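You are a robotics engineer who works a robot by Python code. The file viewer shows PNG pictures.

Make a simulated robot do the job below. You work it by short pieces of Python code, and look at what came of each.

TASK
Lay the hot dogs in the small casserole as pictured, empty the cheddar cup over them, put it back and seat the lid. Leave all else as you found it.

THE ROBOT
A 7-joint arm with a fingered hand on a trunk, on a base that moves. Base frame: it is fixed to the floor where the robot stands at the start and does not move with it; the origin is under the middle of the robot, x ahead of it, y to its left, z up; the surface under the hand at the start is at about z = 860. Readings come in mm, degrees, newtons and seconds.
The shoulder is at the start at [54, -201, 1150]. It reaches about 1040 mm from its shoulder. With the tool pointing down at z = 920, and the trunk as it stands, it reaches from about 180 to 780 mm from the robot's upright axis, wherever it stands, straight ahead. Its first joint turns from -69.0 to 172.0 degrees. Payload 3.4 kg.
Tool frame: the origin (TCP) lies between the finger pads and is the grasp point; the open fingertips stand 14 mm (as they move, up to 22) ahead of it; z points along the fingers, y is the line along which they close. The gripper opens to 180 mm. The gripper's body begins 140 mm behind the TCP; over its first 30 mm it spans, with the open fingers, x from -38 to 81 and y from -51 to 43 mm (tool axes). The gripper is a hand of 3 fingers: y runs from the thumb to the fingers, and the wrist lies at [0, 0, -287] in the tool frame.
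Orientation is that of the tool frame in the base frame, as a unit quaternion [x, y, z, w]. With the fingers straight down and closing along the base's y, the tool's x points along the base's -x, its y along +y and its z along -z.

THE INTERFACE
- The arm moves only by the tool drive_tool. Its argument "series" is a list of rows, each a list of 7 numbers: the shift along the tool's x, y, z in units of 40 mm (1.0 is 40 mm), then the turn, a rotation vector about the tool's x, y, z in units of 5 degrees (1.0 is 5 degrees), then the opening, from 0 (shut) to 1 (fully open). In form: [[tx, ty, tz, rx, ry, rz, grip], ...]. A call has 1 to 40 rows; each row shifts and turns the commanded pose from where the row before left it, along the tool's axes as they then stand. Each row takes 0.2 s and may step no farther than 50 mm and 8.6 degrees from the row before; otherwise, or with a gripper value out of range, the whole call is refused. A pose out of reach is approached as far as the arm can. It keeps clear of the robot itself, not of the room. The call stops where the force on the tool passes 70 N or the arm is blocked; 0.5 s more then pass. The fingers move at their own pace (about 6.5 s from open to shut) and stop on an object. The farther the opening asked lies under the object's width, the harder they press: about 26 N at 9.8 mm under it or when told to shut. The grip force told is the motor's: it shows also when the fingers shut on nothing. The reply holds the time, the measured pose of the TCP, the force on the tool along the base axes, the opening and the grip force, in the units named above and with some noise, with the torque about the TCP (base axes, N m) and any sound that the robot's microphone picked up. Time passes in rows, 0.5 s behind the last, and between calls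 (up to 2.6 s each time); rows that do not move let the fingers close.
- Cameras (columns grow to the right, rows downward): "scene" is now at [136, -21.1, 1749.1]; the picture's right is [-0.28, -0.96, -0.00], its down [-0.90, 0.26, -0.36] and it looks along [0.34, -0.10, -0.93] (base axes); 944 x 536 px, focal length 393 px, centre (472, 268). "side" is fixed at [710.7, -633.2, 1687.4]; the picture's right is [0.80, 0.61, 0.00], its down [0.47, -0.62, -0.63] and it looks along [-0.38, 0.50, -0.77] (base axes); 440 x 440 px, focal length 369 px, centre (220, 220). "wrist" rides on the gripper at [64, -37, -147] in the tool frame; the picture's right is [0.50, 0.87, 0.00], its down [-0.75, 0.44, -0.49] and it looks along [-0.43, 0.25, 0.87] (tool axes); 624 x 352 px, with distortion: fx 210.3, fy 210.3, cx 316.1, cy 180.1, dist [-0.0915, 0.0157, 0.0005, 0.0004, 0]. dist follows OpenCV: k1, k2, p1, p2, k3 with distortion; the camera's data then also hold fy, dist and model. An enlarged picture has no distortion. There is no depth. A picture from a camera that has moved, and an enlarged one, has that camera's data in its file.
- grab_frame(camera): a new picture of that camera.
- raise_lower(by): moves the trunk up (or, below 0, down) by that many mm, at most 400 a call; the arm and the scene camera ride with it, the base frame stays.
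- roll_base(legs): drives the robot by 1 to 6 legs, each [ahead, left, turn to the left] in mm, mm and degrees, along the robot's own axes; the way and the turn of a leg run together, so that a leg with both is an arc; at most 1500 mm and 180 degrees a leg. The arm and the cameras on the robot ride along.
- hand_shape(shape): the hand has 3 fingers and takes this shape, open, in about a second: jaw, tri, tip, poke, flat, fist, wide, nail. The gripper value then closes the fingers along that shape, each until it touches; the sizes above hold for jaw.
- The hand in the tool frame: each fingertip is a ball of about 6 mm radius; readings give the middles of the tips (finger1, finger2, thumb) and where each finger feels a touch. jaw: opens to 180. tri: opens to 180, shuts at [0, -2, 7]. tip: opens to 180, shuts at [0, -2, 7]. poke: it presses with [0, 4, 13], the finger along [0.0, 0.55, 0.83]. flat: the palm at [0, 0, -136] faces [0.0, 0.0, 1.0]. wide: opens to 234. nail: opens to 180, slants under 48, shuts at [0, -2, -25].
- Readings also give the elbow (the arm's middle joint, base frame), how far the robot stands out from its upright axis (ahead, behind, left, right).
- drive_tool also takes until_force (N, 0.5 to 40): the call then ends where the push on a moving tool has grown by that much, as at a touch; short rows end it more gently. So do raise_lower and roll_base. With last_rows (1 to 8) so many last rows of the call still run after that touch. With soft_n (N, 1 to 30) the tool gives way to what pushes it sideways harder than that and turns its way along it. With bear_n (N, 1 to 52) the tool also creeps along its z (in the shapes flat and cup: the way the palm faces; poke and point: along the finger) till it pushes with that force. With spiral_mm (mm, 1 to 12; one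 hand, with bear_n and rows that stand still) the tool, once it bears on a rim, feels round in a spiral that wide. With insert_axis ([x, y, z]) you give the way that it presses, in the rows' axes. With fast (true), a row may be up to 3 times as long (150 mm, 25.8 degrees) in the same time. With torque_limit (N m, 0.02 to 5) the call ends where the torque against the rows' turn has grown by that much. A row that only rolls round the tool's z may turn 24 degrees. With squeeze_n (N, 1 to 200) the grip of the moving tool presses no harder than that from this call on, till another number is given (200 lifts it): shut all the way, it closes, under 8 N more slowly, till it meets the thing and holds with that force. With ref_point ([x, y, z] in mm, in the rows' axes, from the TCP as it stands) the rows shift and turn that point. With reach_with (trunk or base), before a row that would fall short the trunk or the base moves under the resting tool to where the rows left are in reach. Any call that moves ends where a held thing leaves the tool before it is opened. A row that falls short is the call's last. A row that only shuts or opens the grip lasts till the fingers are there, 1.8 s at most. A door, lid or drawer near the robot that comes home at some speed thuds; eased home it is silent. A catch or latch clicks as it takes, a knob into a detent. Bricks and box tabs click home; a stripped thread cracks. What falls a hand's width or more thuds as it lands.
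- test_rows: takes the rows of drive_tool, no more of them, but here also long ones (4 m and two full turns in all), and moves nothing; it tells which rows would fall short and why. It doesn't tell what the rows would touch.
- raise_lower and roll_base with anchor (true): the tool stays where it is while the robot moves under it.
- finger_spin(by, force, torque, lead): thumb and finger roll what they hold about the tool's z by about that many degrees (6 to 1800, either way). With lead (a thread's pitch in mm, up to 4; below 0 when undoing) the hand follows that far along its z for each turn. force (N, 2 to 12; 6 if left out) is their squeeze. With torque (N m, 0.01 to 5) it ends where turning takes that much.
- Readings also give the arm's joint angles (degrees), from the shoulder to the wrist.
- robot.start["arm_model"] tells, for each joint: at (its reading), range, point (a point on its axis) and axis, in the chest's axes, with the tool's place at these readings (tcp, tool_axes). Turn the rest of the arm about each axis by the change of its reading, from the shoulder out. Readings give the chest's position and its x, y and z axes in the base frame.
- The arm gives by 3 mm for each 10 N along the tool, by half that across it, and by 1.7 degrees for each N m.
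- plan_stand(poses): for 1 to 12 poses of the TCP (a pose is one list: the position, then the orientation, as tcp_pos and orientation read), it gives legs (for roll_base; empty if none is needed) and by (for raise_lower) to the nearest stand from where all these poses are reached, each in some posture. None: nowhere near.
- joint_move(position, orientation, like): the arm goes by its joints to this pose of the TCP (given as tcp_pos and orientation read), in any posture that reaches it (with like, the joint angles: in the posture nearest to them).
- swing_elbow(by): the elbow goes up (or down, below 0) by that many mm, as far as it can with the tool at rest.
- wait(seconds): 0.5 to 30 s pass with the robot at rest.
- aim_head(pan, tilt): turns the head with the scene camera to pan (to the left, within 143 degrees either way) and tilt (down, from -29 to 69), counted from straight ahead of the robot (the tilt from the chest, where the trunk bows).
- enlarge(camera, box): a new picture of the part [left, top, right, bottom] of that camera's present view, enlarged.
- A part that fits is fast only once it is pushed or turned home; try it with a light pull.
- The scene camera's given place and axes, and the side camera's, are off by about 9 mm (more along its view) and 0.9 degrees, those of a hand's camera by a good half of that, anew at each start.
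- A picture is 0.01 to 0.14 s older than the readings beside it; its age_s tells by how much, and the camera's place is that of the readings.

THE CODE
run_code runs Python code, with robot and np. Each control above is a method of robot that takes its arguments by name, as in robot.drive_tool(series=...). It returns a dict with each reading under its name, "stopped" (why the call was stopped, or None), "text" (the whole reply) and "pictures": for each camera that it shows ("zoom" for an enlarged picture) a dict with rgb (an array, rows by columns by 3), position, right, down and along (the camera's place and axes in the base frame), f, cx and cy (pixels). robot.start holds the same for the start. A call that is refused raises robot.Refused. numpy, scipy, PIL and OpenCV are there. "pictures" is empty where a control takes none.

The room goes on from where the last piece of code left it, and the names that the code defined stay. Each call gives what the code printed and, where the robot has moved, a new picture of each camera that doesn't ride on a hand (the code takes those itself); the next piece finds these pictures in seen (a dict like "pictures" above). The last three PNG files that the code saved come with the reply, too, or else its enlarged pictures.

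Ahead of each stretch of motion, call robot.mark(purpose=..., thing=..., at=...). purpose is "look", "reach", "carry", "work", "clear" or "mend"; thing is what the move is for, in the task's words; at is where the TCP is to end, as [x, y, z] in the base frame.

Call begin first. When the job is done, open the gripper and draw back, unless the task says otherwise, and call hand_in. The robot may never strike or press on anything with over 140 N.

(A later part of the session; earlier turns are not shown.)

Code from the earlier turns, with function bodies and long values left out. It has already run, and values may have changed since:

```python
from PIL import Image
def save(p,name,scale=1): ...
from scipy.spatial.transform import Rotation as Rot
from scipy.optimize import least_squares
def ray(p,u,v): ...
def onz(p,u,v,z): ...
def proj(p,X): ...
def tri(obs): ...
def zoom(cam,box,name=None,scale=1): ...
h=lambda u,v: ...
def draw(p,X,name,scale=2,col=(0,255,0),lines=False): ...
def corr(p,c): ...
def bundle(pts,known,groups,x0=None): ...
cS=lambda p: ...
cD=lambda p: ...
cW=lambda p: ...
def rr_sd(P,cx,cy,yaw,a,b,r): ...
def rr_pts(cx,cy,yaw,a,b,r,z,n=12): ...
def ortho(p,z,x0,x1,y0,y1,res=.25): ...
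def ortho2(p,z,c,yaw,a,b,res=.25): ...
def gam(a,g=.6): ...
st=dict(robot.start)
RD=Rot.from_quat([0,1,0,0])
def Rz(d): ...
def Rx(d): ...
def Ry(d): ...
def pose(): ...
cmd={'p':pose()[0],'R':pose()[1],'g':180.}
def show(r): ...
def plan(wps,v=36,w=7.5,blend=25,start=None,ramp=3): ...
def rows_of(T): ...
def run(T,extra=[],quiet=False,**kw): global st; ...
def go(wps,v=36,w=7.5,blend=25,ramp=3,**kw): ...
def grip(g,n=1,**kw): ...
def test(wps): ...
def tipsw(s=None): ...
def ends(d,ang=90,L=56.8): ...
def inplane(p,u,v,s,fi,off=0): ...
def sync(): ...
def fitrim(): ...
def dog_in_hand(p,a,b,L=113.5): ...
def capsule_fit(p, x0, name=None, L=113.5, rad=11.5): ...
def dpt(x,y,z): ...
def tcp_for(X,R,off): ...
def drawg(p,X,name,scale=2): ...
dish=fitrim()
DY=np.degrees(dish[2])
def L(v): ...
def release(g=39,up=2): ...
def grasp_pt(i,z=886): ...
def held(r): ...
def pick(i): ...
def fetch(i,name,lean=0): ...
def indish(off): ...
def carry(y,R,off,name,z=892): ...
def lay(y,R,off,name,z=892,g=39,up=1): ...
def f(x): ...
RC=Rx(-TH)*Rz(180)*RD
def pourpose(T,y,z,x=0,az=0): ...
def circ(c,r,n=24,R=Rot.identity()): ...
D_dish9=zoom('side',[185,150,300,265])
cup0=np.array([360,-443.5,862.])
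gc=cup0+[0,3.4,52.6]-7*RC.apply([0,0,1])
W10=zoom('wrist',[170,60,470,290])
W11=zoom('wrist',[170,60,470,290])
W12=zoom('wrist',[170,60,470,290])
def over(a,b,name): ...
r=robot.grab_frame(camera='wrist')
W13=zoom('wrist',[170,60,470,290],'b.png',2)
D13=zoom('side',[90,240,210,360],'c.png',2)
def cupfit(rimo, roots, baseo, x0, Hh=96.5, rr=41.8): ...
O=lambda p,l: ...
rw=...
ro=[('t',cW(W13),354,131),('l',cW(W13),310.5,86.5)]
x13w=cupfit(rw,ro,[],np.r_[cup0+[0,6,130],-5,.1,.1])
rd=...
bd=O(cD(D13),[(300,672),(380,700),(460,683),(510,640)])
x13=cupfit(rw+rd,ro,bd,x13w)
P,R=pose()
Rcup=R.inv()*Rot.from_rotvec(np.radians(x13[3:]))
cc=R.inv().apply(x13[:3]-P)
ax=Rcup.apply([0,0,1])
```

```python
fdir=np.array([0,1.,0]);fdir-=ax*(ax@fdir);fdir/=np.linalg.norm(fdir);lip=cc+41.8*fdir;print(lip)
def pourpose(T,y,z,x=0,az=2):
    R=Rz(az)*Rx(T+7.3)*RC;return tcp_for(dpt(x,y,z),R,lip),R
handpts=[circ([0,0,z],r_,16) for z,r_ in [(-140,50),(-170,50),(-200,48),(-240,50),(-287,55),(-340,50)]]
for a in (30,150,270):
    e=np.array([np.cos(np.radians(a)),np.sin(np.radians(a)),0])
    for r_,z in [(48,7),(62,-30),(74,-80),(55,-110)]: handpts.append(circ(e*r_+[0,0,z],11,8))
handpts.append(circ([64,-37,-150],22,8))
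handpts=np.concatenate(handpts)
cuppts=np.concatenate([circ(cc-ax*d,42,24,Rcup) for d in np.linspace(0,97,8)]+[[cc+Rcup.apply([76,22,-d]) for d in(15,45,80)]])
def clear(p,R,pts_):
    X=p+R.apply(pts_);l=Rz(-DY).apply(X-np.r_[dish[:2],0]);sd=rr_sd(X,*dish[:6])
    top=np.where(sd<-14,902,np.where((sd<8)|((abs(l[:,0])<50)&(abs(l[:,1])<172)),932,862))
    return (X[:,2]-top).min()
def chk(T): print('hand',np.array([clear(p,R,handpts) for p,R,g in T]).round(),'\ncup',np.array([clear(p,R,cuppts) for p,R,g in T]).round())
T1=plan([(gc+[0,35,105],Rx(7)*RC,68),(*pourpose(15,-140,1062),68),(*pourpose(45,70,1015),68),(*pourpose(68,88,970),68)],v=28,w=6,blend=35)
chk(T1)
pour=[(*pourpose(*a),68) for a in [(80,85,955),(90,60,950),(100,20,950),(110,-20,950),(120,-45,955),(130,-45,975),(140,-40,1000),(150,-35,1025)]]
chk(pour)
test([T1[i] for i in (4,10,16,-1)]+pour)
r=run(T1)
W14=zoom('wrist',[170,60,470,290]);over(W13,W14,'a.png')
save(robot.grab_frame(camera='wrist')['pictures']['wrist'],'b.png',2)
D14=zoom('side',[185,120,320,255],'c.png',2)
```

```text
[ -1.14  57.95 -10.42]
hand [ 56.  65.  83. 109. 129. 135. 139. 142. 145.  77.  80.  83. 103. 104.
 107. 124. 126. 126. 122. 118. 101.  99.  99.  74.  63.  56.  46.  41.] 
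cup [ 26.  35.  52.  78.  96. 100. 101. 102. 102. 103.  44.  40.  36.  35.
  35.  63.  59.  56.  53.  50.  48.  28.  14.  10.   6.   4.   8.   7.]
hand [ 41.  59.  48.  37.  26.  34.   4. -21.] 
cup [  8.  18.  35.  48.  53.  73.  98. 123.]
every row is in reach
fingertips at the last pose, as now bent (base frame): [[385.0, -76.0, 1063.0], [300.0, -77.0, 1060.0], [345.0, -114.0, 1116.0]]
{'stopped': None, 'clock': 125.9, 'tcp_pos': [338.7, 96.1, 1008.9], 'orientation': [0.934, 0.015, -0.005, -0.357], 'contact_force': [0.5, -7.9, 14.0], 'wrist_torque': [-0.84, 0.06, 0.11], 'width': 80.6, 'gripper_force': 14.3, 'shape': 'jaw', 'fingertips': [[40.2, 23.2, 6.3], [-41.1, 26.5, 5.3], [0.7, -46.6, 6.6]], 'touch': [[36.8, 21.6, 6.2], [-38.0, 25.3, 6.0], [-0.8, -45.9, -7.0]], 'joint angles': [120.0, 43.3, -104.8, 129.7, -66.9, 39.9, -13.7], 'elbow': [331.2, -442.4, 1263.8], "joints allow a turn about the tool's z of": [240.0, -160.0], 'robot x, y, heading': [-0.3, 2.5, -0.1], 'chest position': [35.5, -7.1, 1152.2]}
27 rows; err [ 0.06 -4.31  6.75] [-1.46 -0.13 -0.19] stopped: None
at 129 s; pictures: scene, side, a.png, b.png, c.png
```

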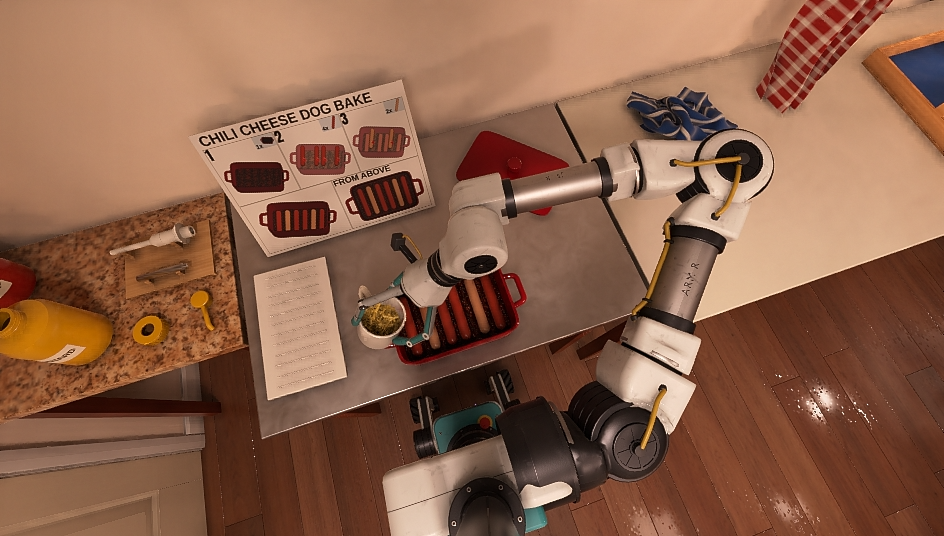

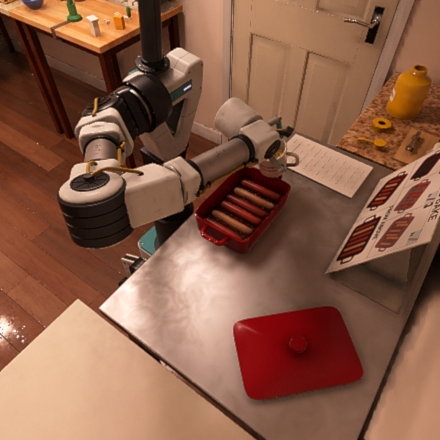

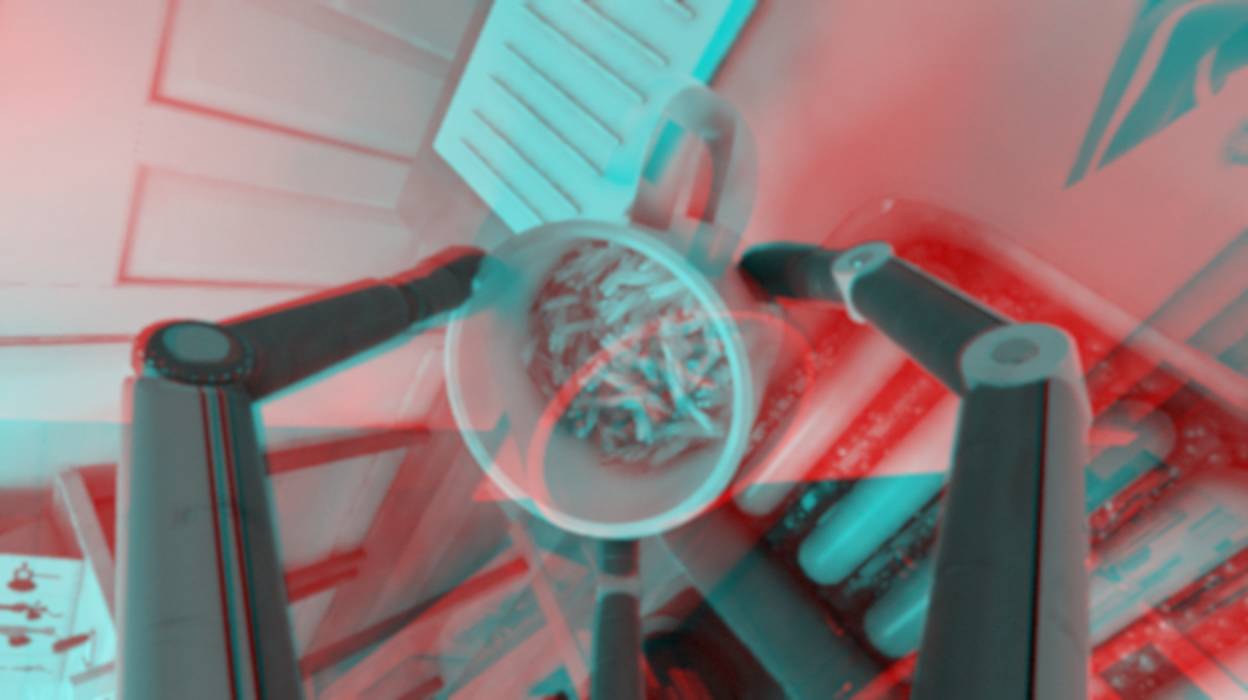

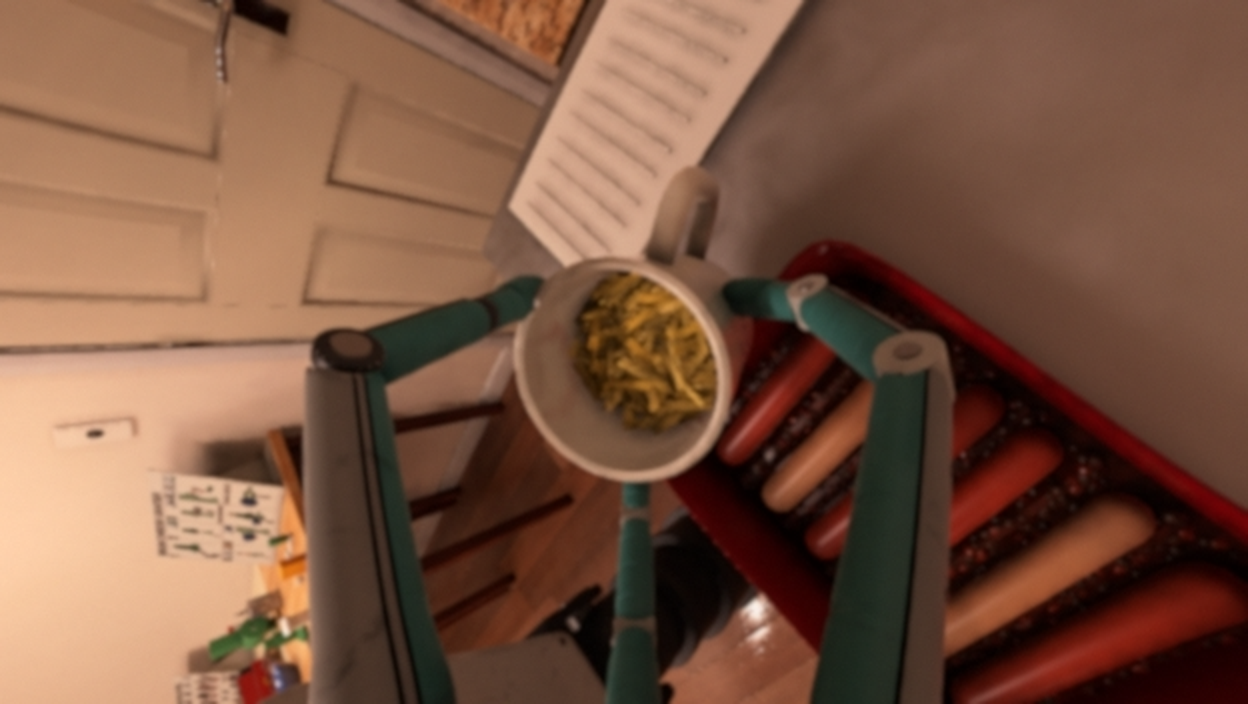

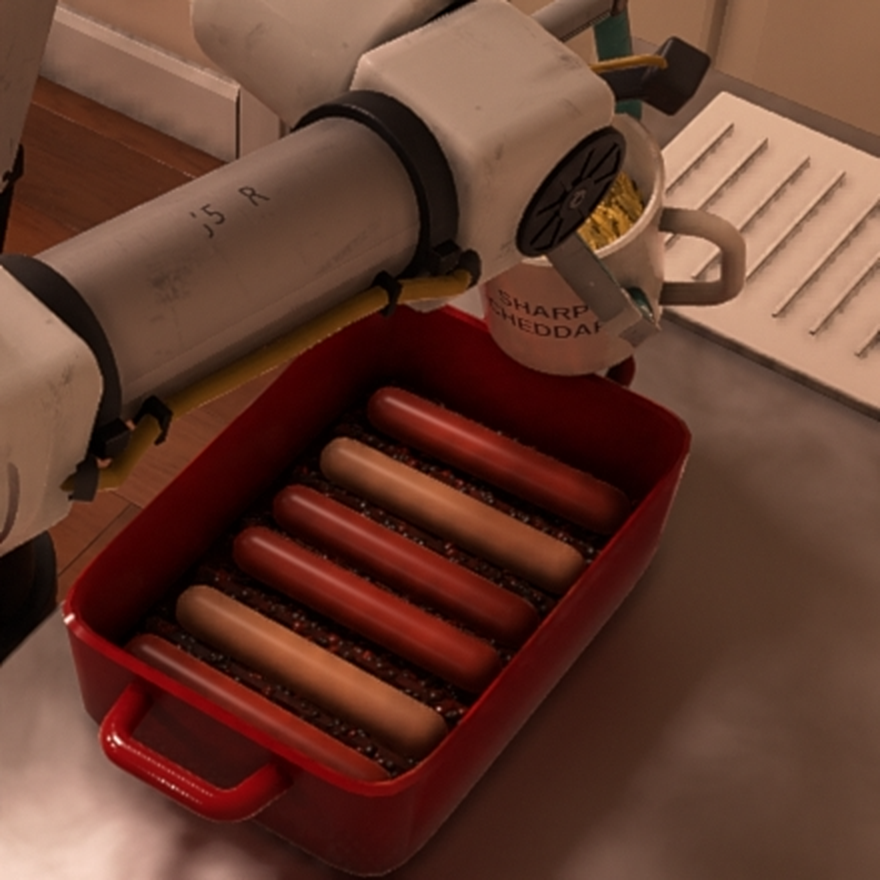

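```python
W15=zoom('wrist',[170,60,470,290],'a.png',2)
S15=zoom('scene',[335,265,455,365],'b.png')
D15=zoom('side',[185,150,300,265]);over(D_dish9,D15,'c.png')
```

```text
at 129 s; pictures: a.png, b.png, c.png
```

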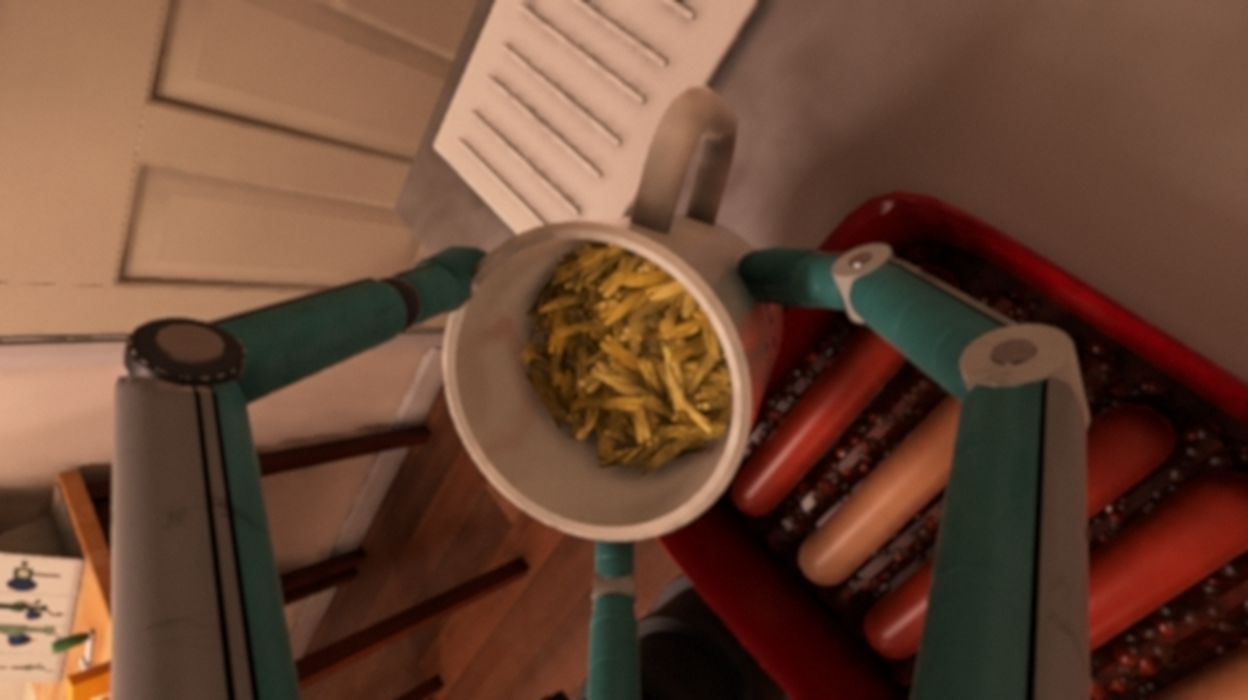

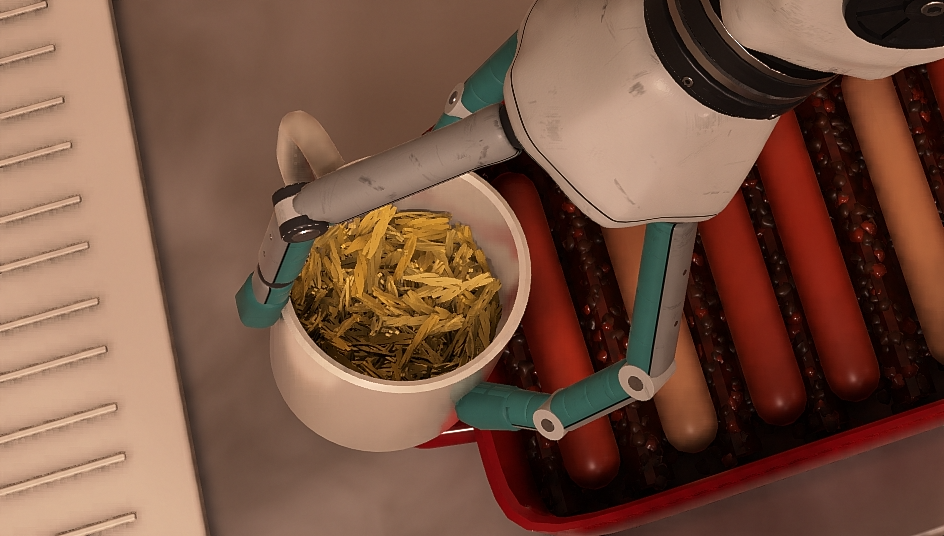

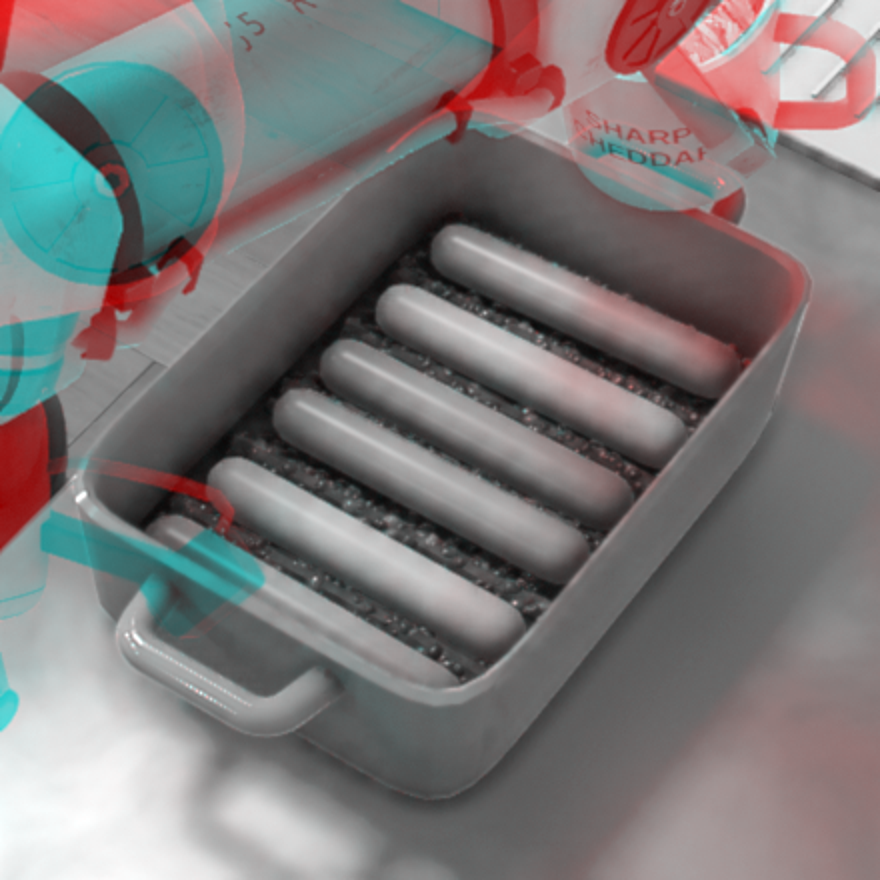

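```python
rw=O(cW(W15),[(442,360),(452,310),(500,243),(560,223),(620,226),(690,266),(738,335),(753,410),(735,480),(690,523),(620,541),(550,524),(490,480),(455,420)]);ro=[('t',cW(W15),324,110),('l',cW(W15),350.5,107)]
rs=[(cS(S15),u,v) for u,v in [(480,178),(515,215),(531,270),(520,325),(480,370),(440,388),(400,393),(350,382),(310,355),(290,322)]]
bs=[(cS(S15),u,v) for u,v in [(272,370),(300,420),(340,445),(385,452),(425,443)]]+O(cD(D14),[(510,354),(550,373),(590,374),(620,360)])
x15=cupfit(rw+rs,ro,bs,np.r_[338,90,1030,22,.1,.1])
P,R=pose();Rcup=R.inv()*Rot.from_rotvec(np.radians(x15[3:]));cc=R.inv().apply(x15[:3]-P);ax=Rcup.apply([0,0,1])
print('axis in tool',ax,np.degrees(np.arccos(-ax[2])),'rim centre',cc)
print('tips in cup frame',Rcup.inv().apply(np.array(st['fingertips'])-cc),'touch',Rcup.inv().apply(np.array(st['touch'])-cc))
B=P+R.apply(circ(cc-ax*96.5,38.5,8,Rcup));print(Rz(-DY).apply(B-np.r_[dish[:2],0]))
```

```text
[ 339.     85.56 1030.75   19.61    0.44    1.39] rms 0.87
axis in tool [ 0.   -0.38 -0.93] 22.217085285042252 rim centre [ -0.01  -6.72 -23.32]
tips in cup frame [[ 40.42 -16.19 -38.64]
 [-40.85 -20.25 -39.15]
 [  0.37  48.23 -12.61]] touch [[ 37.01 -14.77 -37.95]
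 [-37.76 -18.85 -39.34]
 [ -1.12  42.43  -0.29]]
[[ 39.48 154.5  939.72]
 [ 28.48 180.25 948.9 ]
 [  1.38 191.13 952.78]
 [-25.96 180.78 949.09]
 [-37.52 155.25 939.99]
 [-26.52 129.49 930.81]
 [  0.58 118.61 926.93]
 [ 27.92 128.96 930.62]]
at 129 s; pictures: none, as the robot has not moved
```

```python
spot=np.array([512,70,862.])
robot.mark(purpose='mend',thing='cheddar cup',at=[512,70,935])
p=cmd['p'];R=cmd['R'];RU=Rx(-20)*R
r=go([(p+[0,-3,22],Rx(-2)*R,55),(p+[20,-8,40],Rx(-10)*R,55),([500,72,1035],RU,55),([512,72,1000],RU,55),([512,72,975],RU,55)],v=16,w=3,blend=20,squeeze_n=20)
W16=zoom('wrist',[170,60,470,290],'a.png',2)
S16=zoom('scene',[320,190,460,300],'b.png')
D16=zoom('side',[260,150,360,250],'c.png',2)
```

```text
{'stopped': None, 'clock': 133.8, 'tcp_pos': [511.7, 71.4, 974.2], 'orientation': [0.98, 0.017, -0.009, -0.198], 'contact_force': [0.0, 0.5, -3.3], 'wrist_torque': [-0.03, 0.02, 0.01], 'width': 79.2, 'gripper_force': 19.3, 'shape': 'jaw', 'fingertips': [[40.1, 22.4, 6.8], [-42.5, 24.5, 7.1], [-0.7, -42.6, 5.9]], 'touch': [[36.2, 21.6, 6.8], [-38.4, 23.9, 7.7], [-1.4, -41.6, -1.6]], 'joint angles': [118.1, 30.0, -107.6, 97.1, -59.6, 62.4, -33.1], 'elbow': [383.2, -368.6, 1269.9], "joints allow a turn about the tool's z of": [230.0, -140.0], 'robot x, y, heading': [-0.3, 2.4, -0.1], 'chest position': [39.7, -3.4, 1151.0]}
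20 rows; err [-0.3 -0.6 -0.8] [-0.45 -0.07  0.24] stopped: None
at 134 s; pictures: scene, side, a.png, b.png, c.png
```

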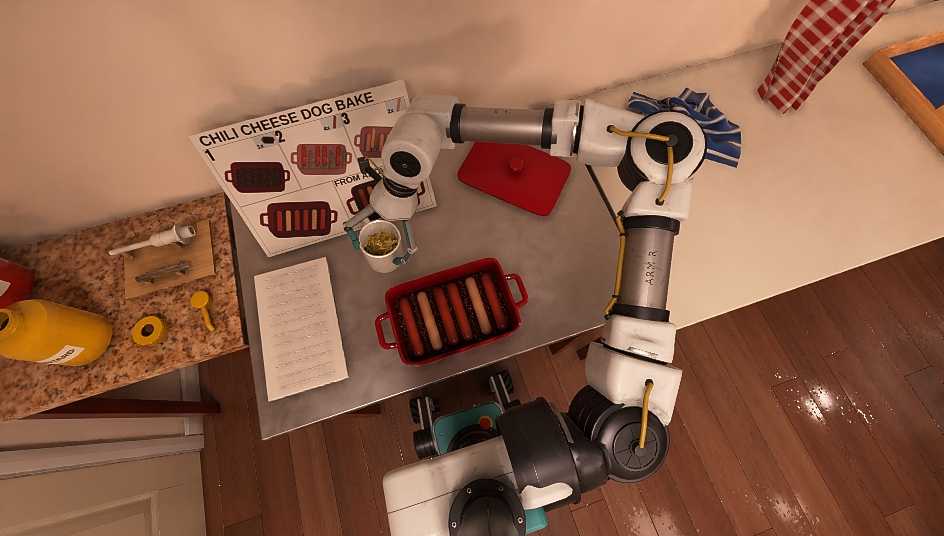

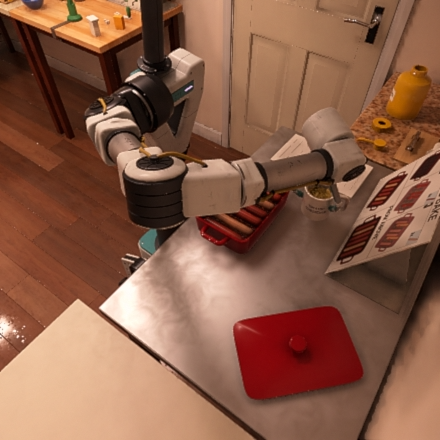

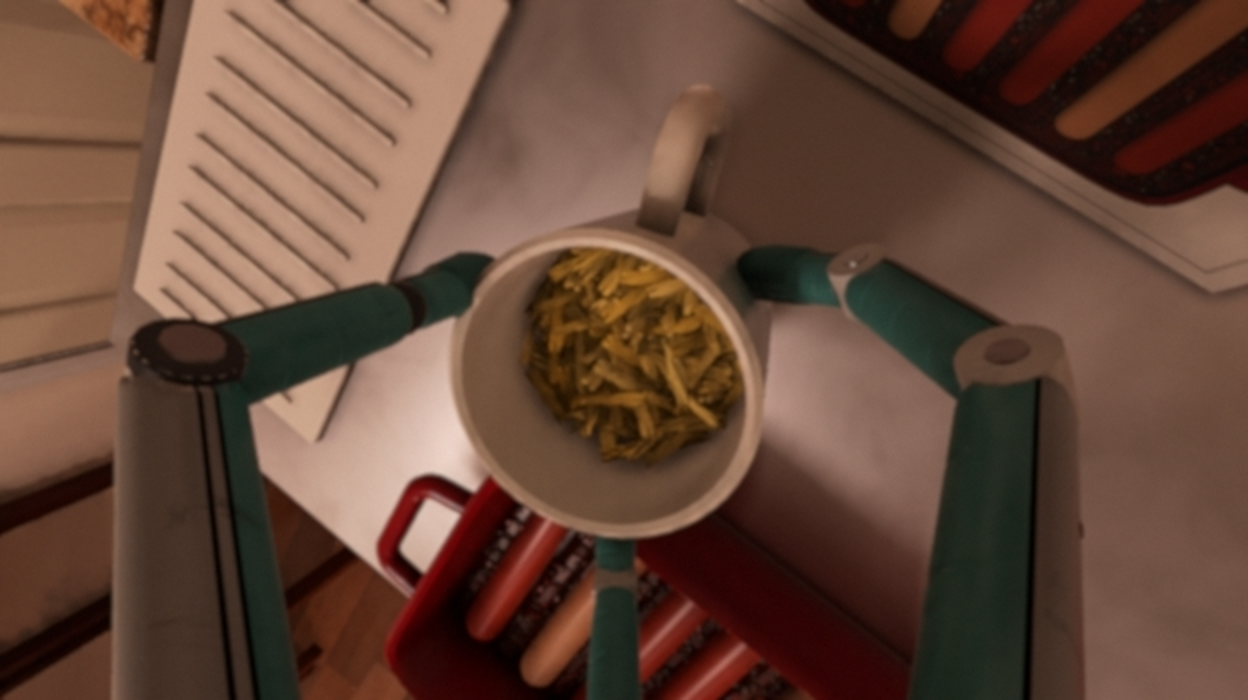

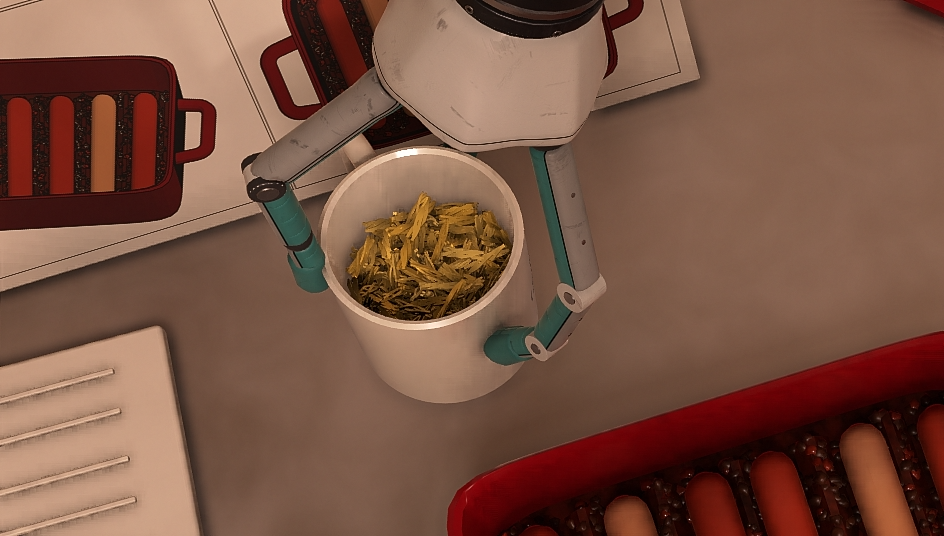

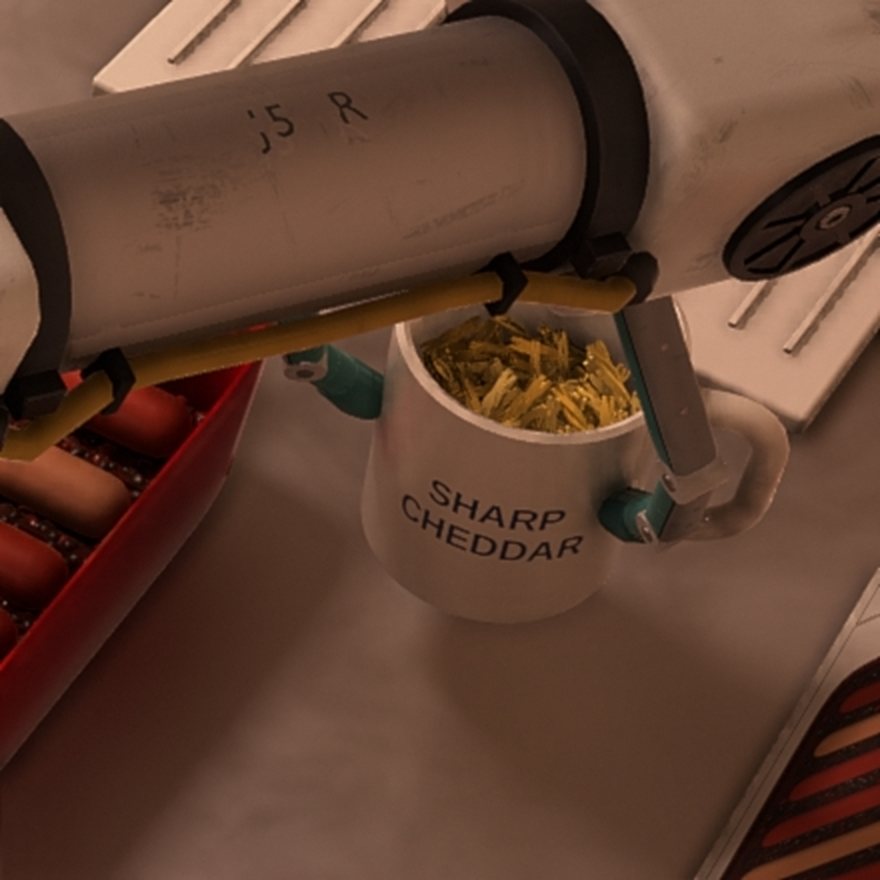

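```python
rw=O(cW(W16),[(450,365),(462,305),(505,252),(570,228),(630,230),(700,270),(748,335),(763,410),(745,475),(695,522),(625,539),(555,523),(495,480),(461,420)]);ro=[('t',cW(W16),328.5,111)]
rs=[(cS(S16),u,v) for u,v in [(320,235),(335,186),(375,155),(425,146),(480,162),(513,195),(524,238),(510,285),(470,320),(415,331),(365,317),(332,280)]]+O(cD(D16),[(393,335),(420,388),(480,428),(560,445),(620,434)])
bs=[(cS(S16),u,v) for u,v in [(375,372),(405,396),(445,403),(485,394),(510,376)]]+O(cD(D16),[(365,535),(400,585),(450,613),(510,623),(570,610)])
x16=cupfit(rw+rs,ro,bs,np.r_[512,65,1000,2,.1,.1])
def inhand(x):
    global Rcup,cc,ax
    P,R=pose();Rcup=R.inv()*Rot.from_rotvec(np.radians(x[3:]));cc=R.inv().apply(x[:3]-P);ax=Rcup.apply([0,0,1])
    print('axis in tool',ax,np.degrees(np.arccos(-ax[2])),'rim centre',cc)
    print('tips in cup frame',Rcup.inv().apply(np.array(st['fingertips'])-cc))
inhand(x16)
assert np.linalg.norm(x16[3:5])<10
RS=Rot.from_rotvec(np.radians([-x16[3],-x16[4],0]))*cmd['R']
e=tcp_for(spot,RS,cc-96*ax);print(e)
r=go([(e+[0,0,12],RS,55),(e+[0,0,-5],RS,55)],v=4,w=1,blend=5,ramp=2,until_force=2.5)
print(pose()[0]+pose()[1].apply(cc-96*ax))
W17=zoom('wrist',[170,60,470,290]);over(W16,W17,'a.png')
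D17=zoom('side',[260,160,360,260],'c.png',2)
```

```text
[510.69  66.62 997.25   5.92   0.46   0.56] rms 1.28
axis in tool [-0.01 -0.29 -0.96] 16.924230240551537 rim centre [ -1.43  -4.58 -23.07]
tips in cup frame [[ 41.74 -16.03 -36.68]
 [-40.78 -20.11 -37.07]
 [ -0.54  44.81 -16.65]]
[513.31  71.8  934.6 ]
{'stopped': "stopped in row 13: the force on the tool changed by as much as was asked; the commanded pose now lies on the row's line, as far along as the tool got", 'clock': 137.1, 'tcp_pos': [513.5, 70.8, 931.3], 'orientation': [0.988, 0.018, -0.006, -0.151], 'contact_force': [-0.1, 0.2, -3.0], 'wrist_torque': [0.0, 0.02, -0.01], 'width': 78.8, 'gripper_force': 20.5, 'shape': 'jaw', 'fingertips': [[39.4, 23.4, 6.4], [-43.4, 23.2, 6.7], [-0.7, -42.6, 5.9]], 'touch': [[36.5, 22.1, 8.6], [-40.1, 22.9, 7.8], [-0.8, -42.1, -2.3]], 'joint angles': [117.9, 25.9, -111.4, 96.1, -62.9, 61.9, -30.7], 'elbow': [394.0, -341.8, 1266.6], "joints allow a turn about the tool's z of": [230.0, -140.0], 'robot x, y, heading': [-0.3, 2.4, -0.1], 'chest position': [39.6, -3.2, 1151.0], 'stopped in row 13': "the force on the tool changed by as much as was asked; the commanded pose now lies on the row's line, as far along as the tool got"}
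13 rows; err [ 0.19 -1.    1.7 ] [ 0.01 -0.05  0.32] stopped: stopped in row 13: the force on the tool changed by as much as was asked; the commanded pose now lies on the row's line, as far along as the tool got
[512.26  69.01 858.69]
at 137 s; pictures: scene, side, a.png, c.png
```

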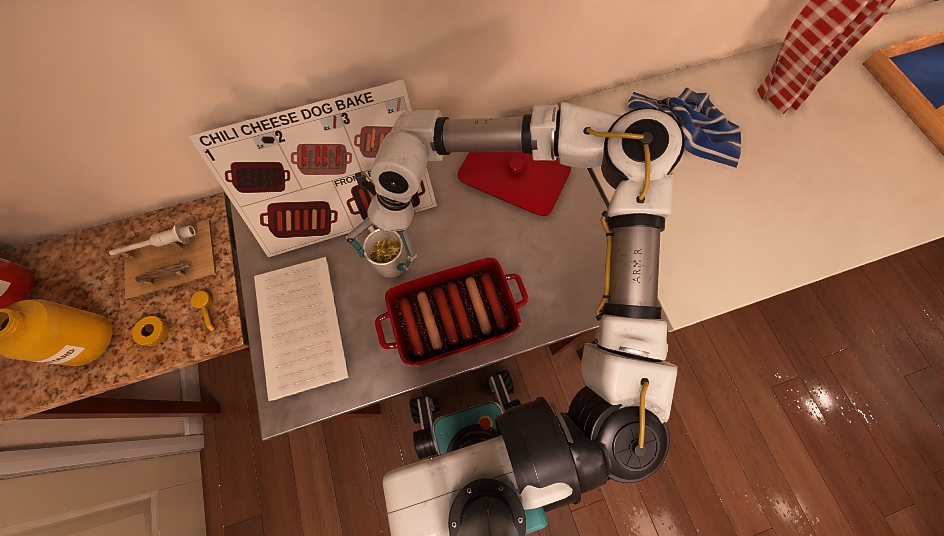

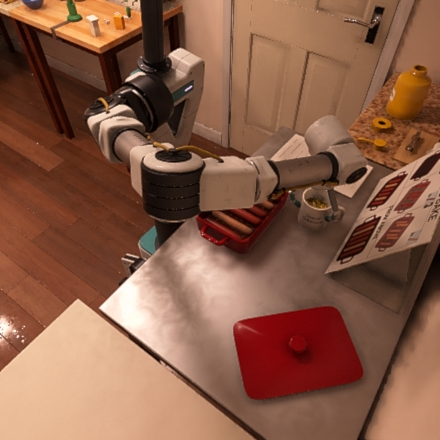

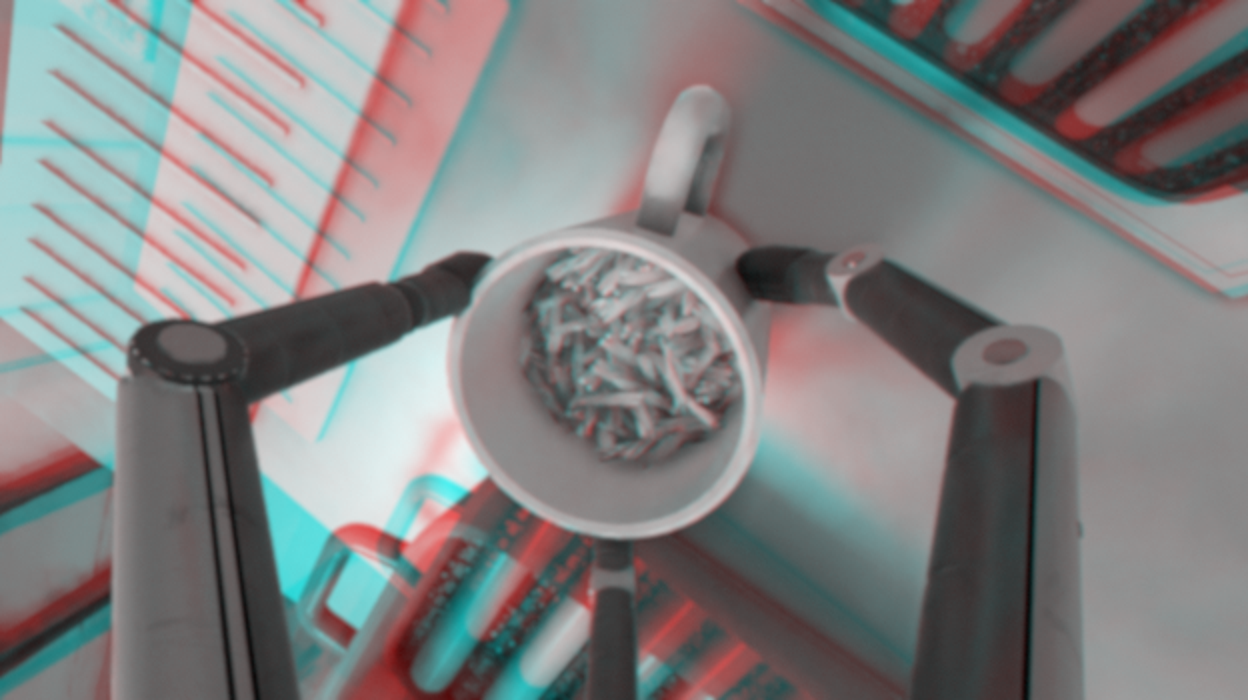

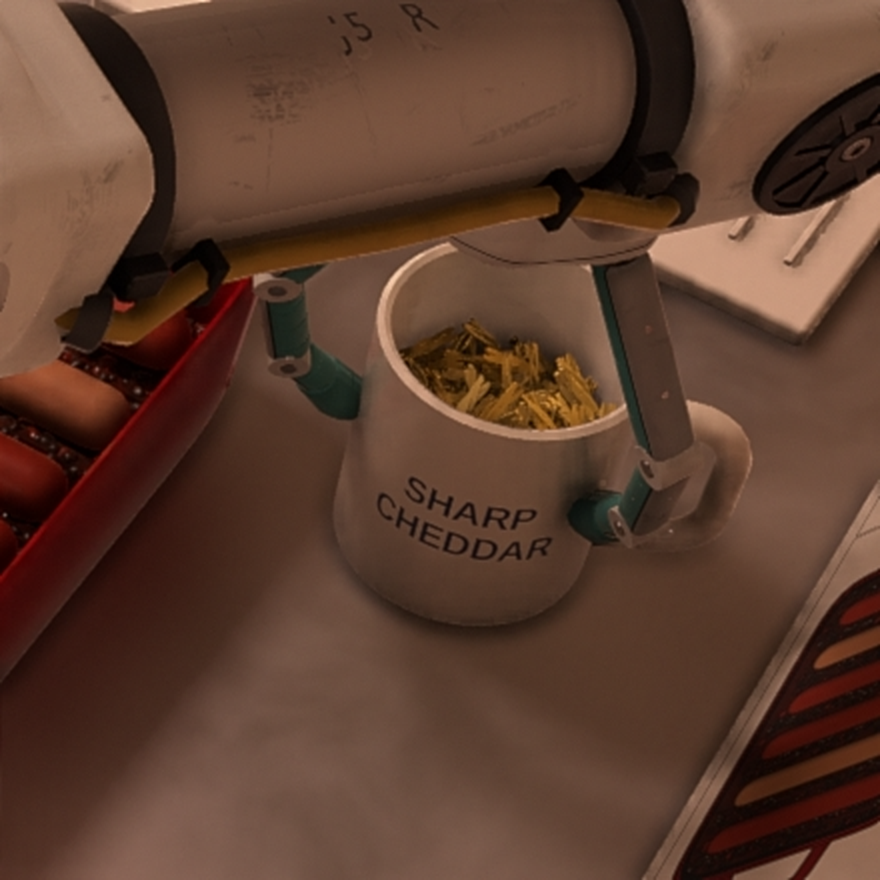

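```python
p,R=cmd['p'],cmd['R']
r=run([(p,R,55),(p+[0,0,-1],R,55),(p+[0,0,-1.5],R,55)],extra=[108],quiet=True)
cup1=np.array([512.3,69,860.])
RC2=Rz(2)*Rx(-17)*Rz(180)*RD
g2=cup1+[0,0,33.5]-7*RC2.apply([0,0,1])
T=plan([(g2,RC2,106)],v=10,w=5,blend=0,ramp=2)
for p_,R_,g_ in T[::2]:
    t=p_+R_.apply([[51,29.5,7],[-51,29.5,7],[0,-59,7],[0,-69,-31]])-cup1;print(np.linalg.norm(t[:,:2],axis=1),t[:,2])
r=run(T)
cupP=np.r_[circ(cup1+[0,0,95],41.8),circ(cup1,38.5)]
print(tipsw()-cup1,np.linalg.norm((tipsw()-cup1)[:,:2],axis=1))
W18=zoom('wrist',[150,70,490,330]);drawg(cW(W18),np.r_[cupP,tipsw()],'a.png',2)
D18=zoom('side',[260,160,360,260]);draw(cD(D18),np.r_[cupP,tipsw()],'c.png',2)
```

```text
3 rows; err [-1.5  0.4  0.6] [-0.11 -0.1  -0.13] stopped: None
[57.55 55.44 60.16 58.36] [ 53.98  54.63  80.75 120.  ]
[58.08 56.42 61.14 64.38] [ 51.17  51.7   66.83 105.98]
[58.51 57.44 60.93 70.8 ] [47.72 48.07 48.2  86.23]
[58.55 58.08 58.98 75.2 ] [44.5  44.65 29.77 65.56]
[58.28 58.28 56.42 77.1 ] [42.12 42.12 16.25 49.67]
{'stopped': None, 'clock': 140.9, 'tcp_pos': [510.5, 72.7, 901.5], 'orientation': [0.988, 0.015, 0.001, 0.151], 'contact_force': [-0.3, -0.9, 0.1], 'wrist_torque': [0.02, -0.01, -0.01], 'width': 105.3, 'gripper_force': 0.1, 'shape': 'jaw', 'fingertips': [[52.1, 29.9, 6.4], [-51.4, 30.1, 7.6], [0.6, -59.1, 6.9]], 'joint angles': [122.0, -1.5, -120.0, 78.7, -64.0, 84.3, -23.2], 'elbow': [407.4, -165.4, 1297.9], "joints allow a turn about the tool's z of": [210.0, -150.0], 'robot x, y, heading': [-0.3, 2.4, -0.1], 'chest position': [39.3, -1.7, 1150.8]}
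8 rows; err [-1.73  1.65  1.31] [-0.38  0.13 -0.28] stopped: None
[[ 51.2  -25.17  44.19]
 [-52.24 -28.82  43.37]
 [ -2.89  58.03  17.26]] [57.05 59.67 58.11]
at 141 s; pictures: scene, side, a.png, c.png
```

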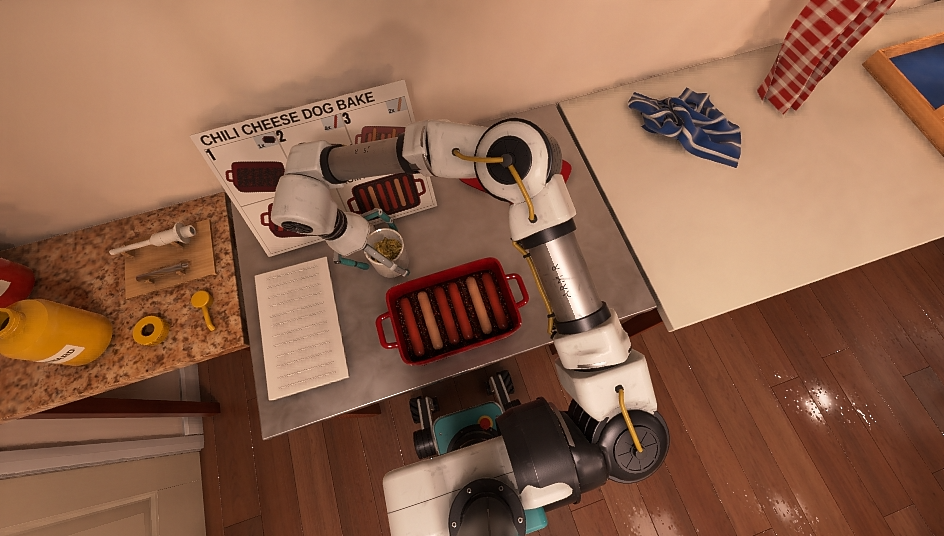

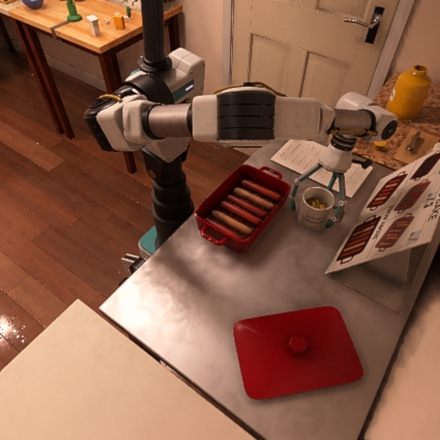

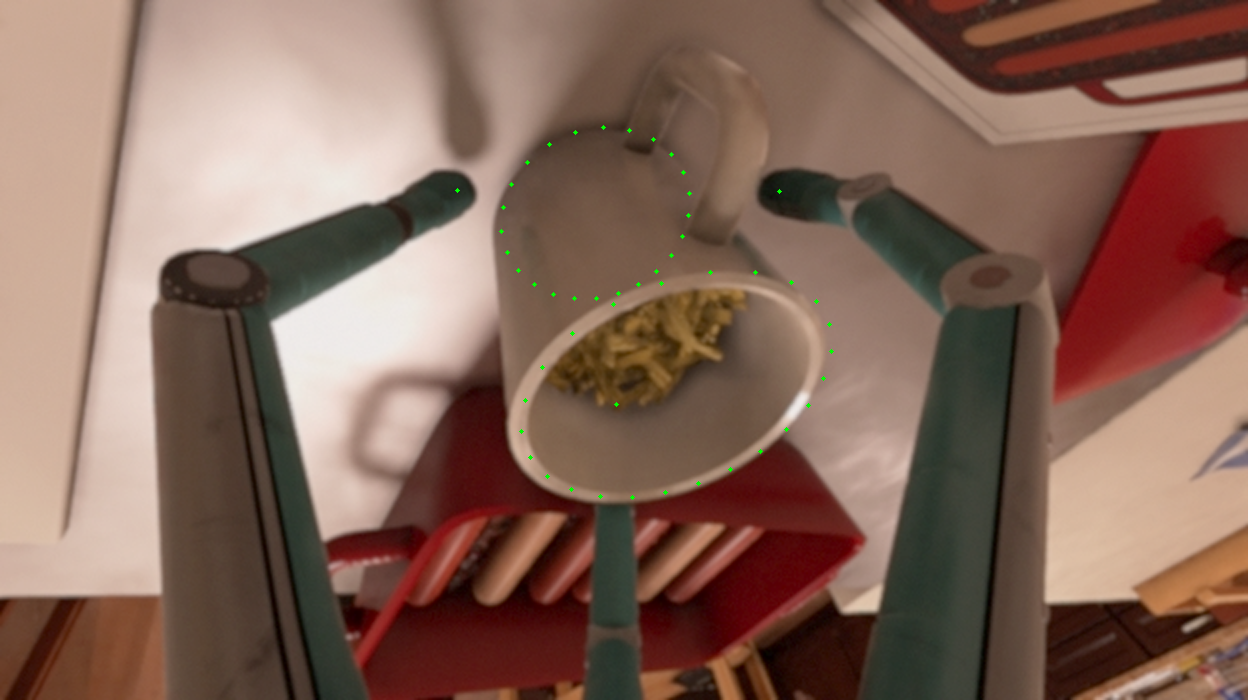

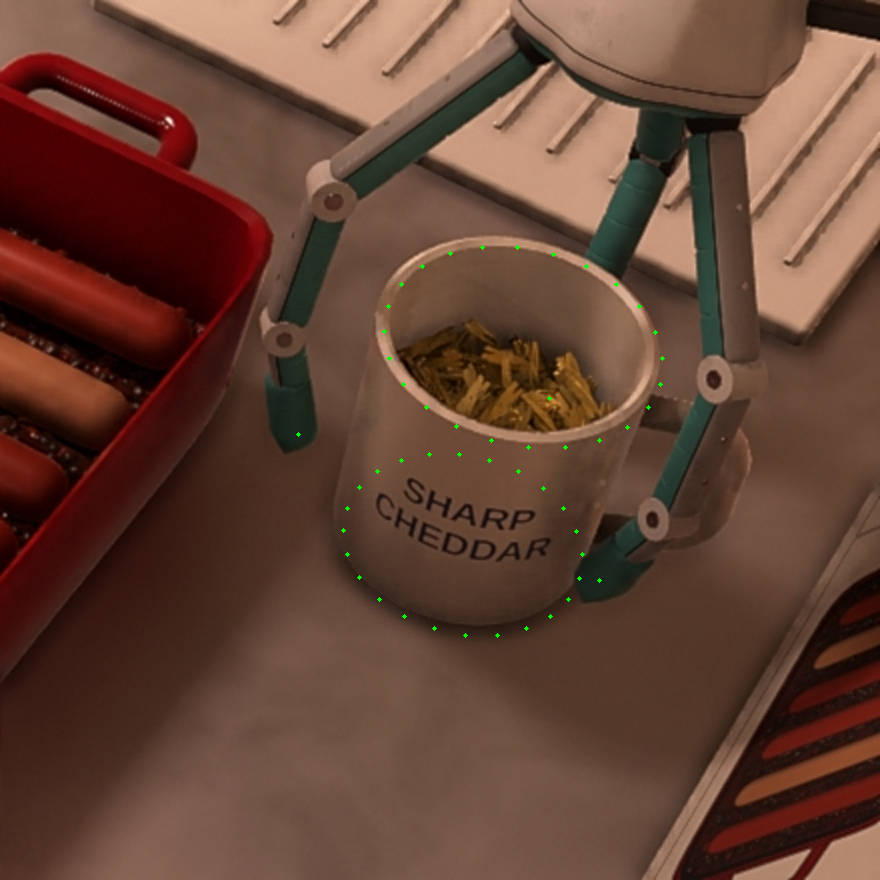

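```python
r=grip(50,n=1,squeeze_n=26)
stG2=st
WB=[150,70,490,330]
W19=zoom('wrist',WB)
print(tipsw()-cup1,np.linalg.norm((tipsw()-cup1)[:,:2],axis=1))
assert sum(t is not None for t in r['touch'])==3
cup1=np.array([510.5,70.3,860.])
inhand(np.r_[cup1+[0,0,95],0,0,1])
def setlip():
    global lip,cuppts,RUP
    fdir=np.array([0,1.,0]);fdir-=ax*(ax@fdir);fdir/=np.linalg.norm(fdir);lip=cc+41.8*fdir
    RUP=Rot.from_matrix(np.stack([np.cross(-fdir,ax),-fdir,ax],0))
    cuppts=np.concatenate([circ(cc-ax*d,42,24,Rcup) for d in np.linspace(0,97,12)]+[[cc+Rcup.apply([76,22,-d]) for d in(15,45,80)]])
    print('lip',lip)
setlip()
def pourpose(T,y,z,x=0,az=2):
    R=Rz(az)*Rx(T)*RUP;return tcp_for(dpt(x,y,z),R,lip),R
T1=plan([(cmd['p']+[0,0,110],RC2,50),(*pourpose(20,70,1052,x=60),50),(*pourpose(50,75,1018),50)],v=22,w=5,blend=35)
chk(T1)
robot.mark(purpose='carry',thing='cheddar cup',at=L(T1[-1][0]))
r=run(T1)
W20=zoom('wrist',WB);over(W19,W20,'a.png')
save(robot.grab_frame(camera='wrist')['pictures']['wrist'],'b.png',2)
S20=zoom('scene',[320,245,540,375],'c.png')
```

```text
{'stopped': None, 'clock': 142.3, 'tcp_pos': [510.8, 72.4, 900.6], 'orientation': [0.989, 0.015, 0.002, 0.15], 'contact_force': [0.4, -0.6, -0.1], 'mean force': [0.03, 0.44, 0.1], 'wrist_torque': [0.08, -0.03, 0.01], 'width': 76.4, 'gripper_force': 25.7, 'shape': 'jaw', 'fingertips': [[39.0, 23.5, 7.3], [-39.8, 23.7, 7.4], [-0.4, -42.6, 6.2]], 'touch': [[36.5, 21.9, 7.1], [-36.7, 21.7, 8.0], [-0.2, -39.8, 6.9]], 'joint angles': [121.9, -1.5, -120.0, 78.6, -64.1, 84.2, -23.3], 'elbow': [409.4, -163.3, 1300.7], "joints allow a turn about the tool's z of": [210.0, -150.0], 'robot x, y, heading': [-0.3, 2.4, -0.1], 'chest position': [39.5, -1.6, 1150.8]}
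1 rows; err [-1.43  1.35  0.41] [-0.25  0.02 -0.27] stopped: None
[[ 38.23 -20.02  40.58]
 [-40.53 -22.62  40.58]
 [ -3.08  42.22  22.05]] [43.15 46.42 42.33]
axis in tool [-0.    0.3  -0.96] 17.24801368484585 rim centre [ -0.39  18.13 -51.33]
tips in cup frame [[ 39.65 -22.01 -54.42]
 [-39.14 -23.24 -54.42]
 [ -0.57  40.93 -72.95]]
lip [ -0.39  58.05 -38.94]
hand [ 14.  21.  35.  56.  78.  98. 116. 114.  76.  76. 106. 106.  74.  72.
  69.  68.  65.  63.  60.  60.] 
cup [ -5.   2.  16.  38.  59.  79.  96. 102. 103.  34.  31.  29.  30.  29.
  25.  24.  23.  23.  23.  23.]
{'stopped': None, 'clock': 146.7, 'tcp_pos': [336.3, 111.3, 1016.7], 'orientation': [0.96, 0.014, -0.005, -0.28], 'contact_force': [-0.3, 0.0, -3.8], 'wrist_torque': [-0.01, -0.02, 0.0], 'width': 76.3, 'gripper_force': 25.5, 'shape': 'jaw', 'fingertips': [[37.3, 23.6, 7.2], [-39.8, 23.7, 7.4], [0.0, -41.4, 6.4]], 'touch': [[36.2, 23.1, 6.5], [-37.2, 22.8, 6.6], [-0.9, -38.7, 7.3]], 'joint angles': [124.8, 34.7, -101.8, 125.5, -64.8, 48.7, -6.7], 'elbow': [352.4, -394.9, 1300.3], "joints allow a turn about the tool's z of": [240.0, -170.0], 'robot x, y, heading': [-0.3, 2.4, -0.1], 'chest position': [37.9, -4.1, 1150.5]}
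19 rows; err [-1.3   3.36  0.05] [-0.23  0.07 -0.32] stopped: None
at 147 s; pictures: scene, side, a.png, b.png, c.png
```

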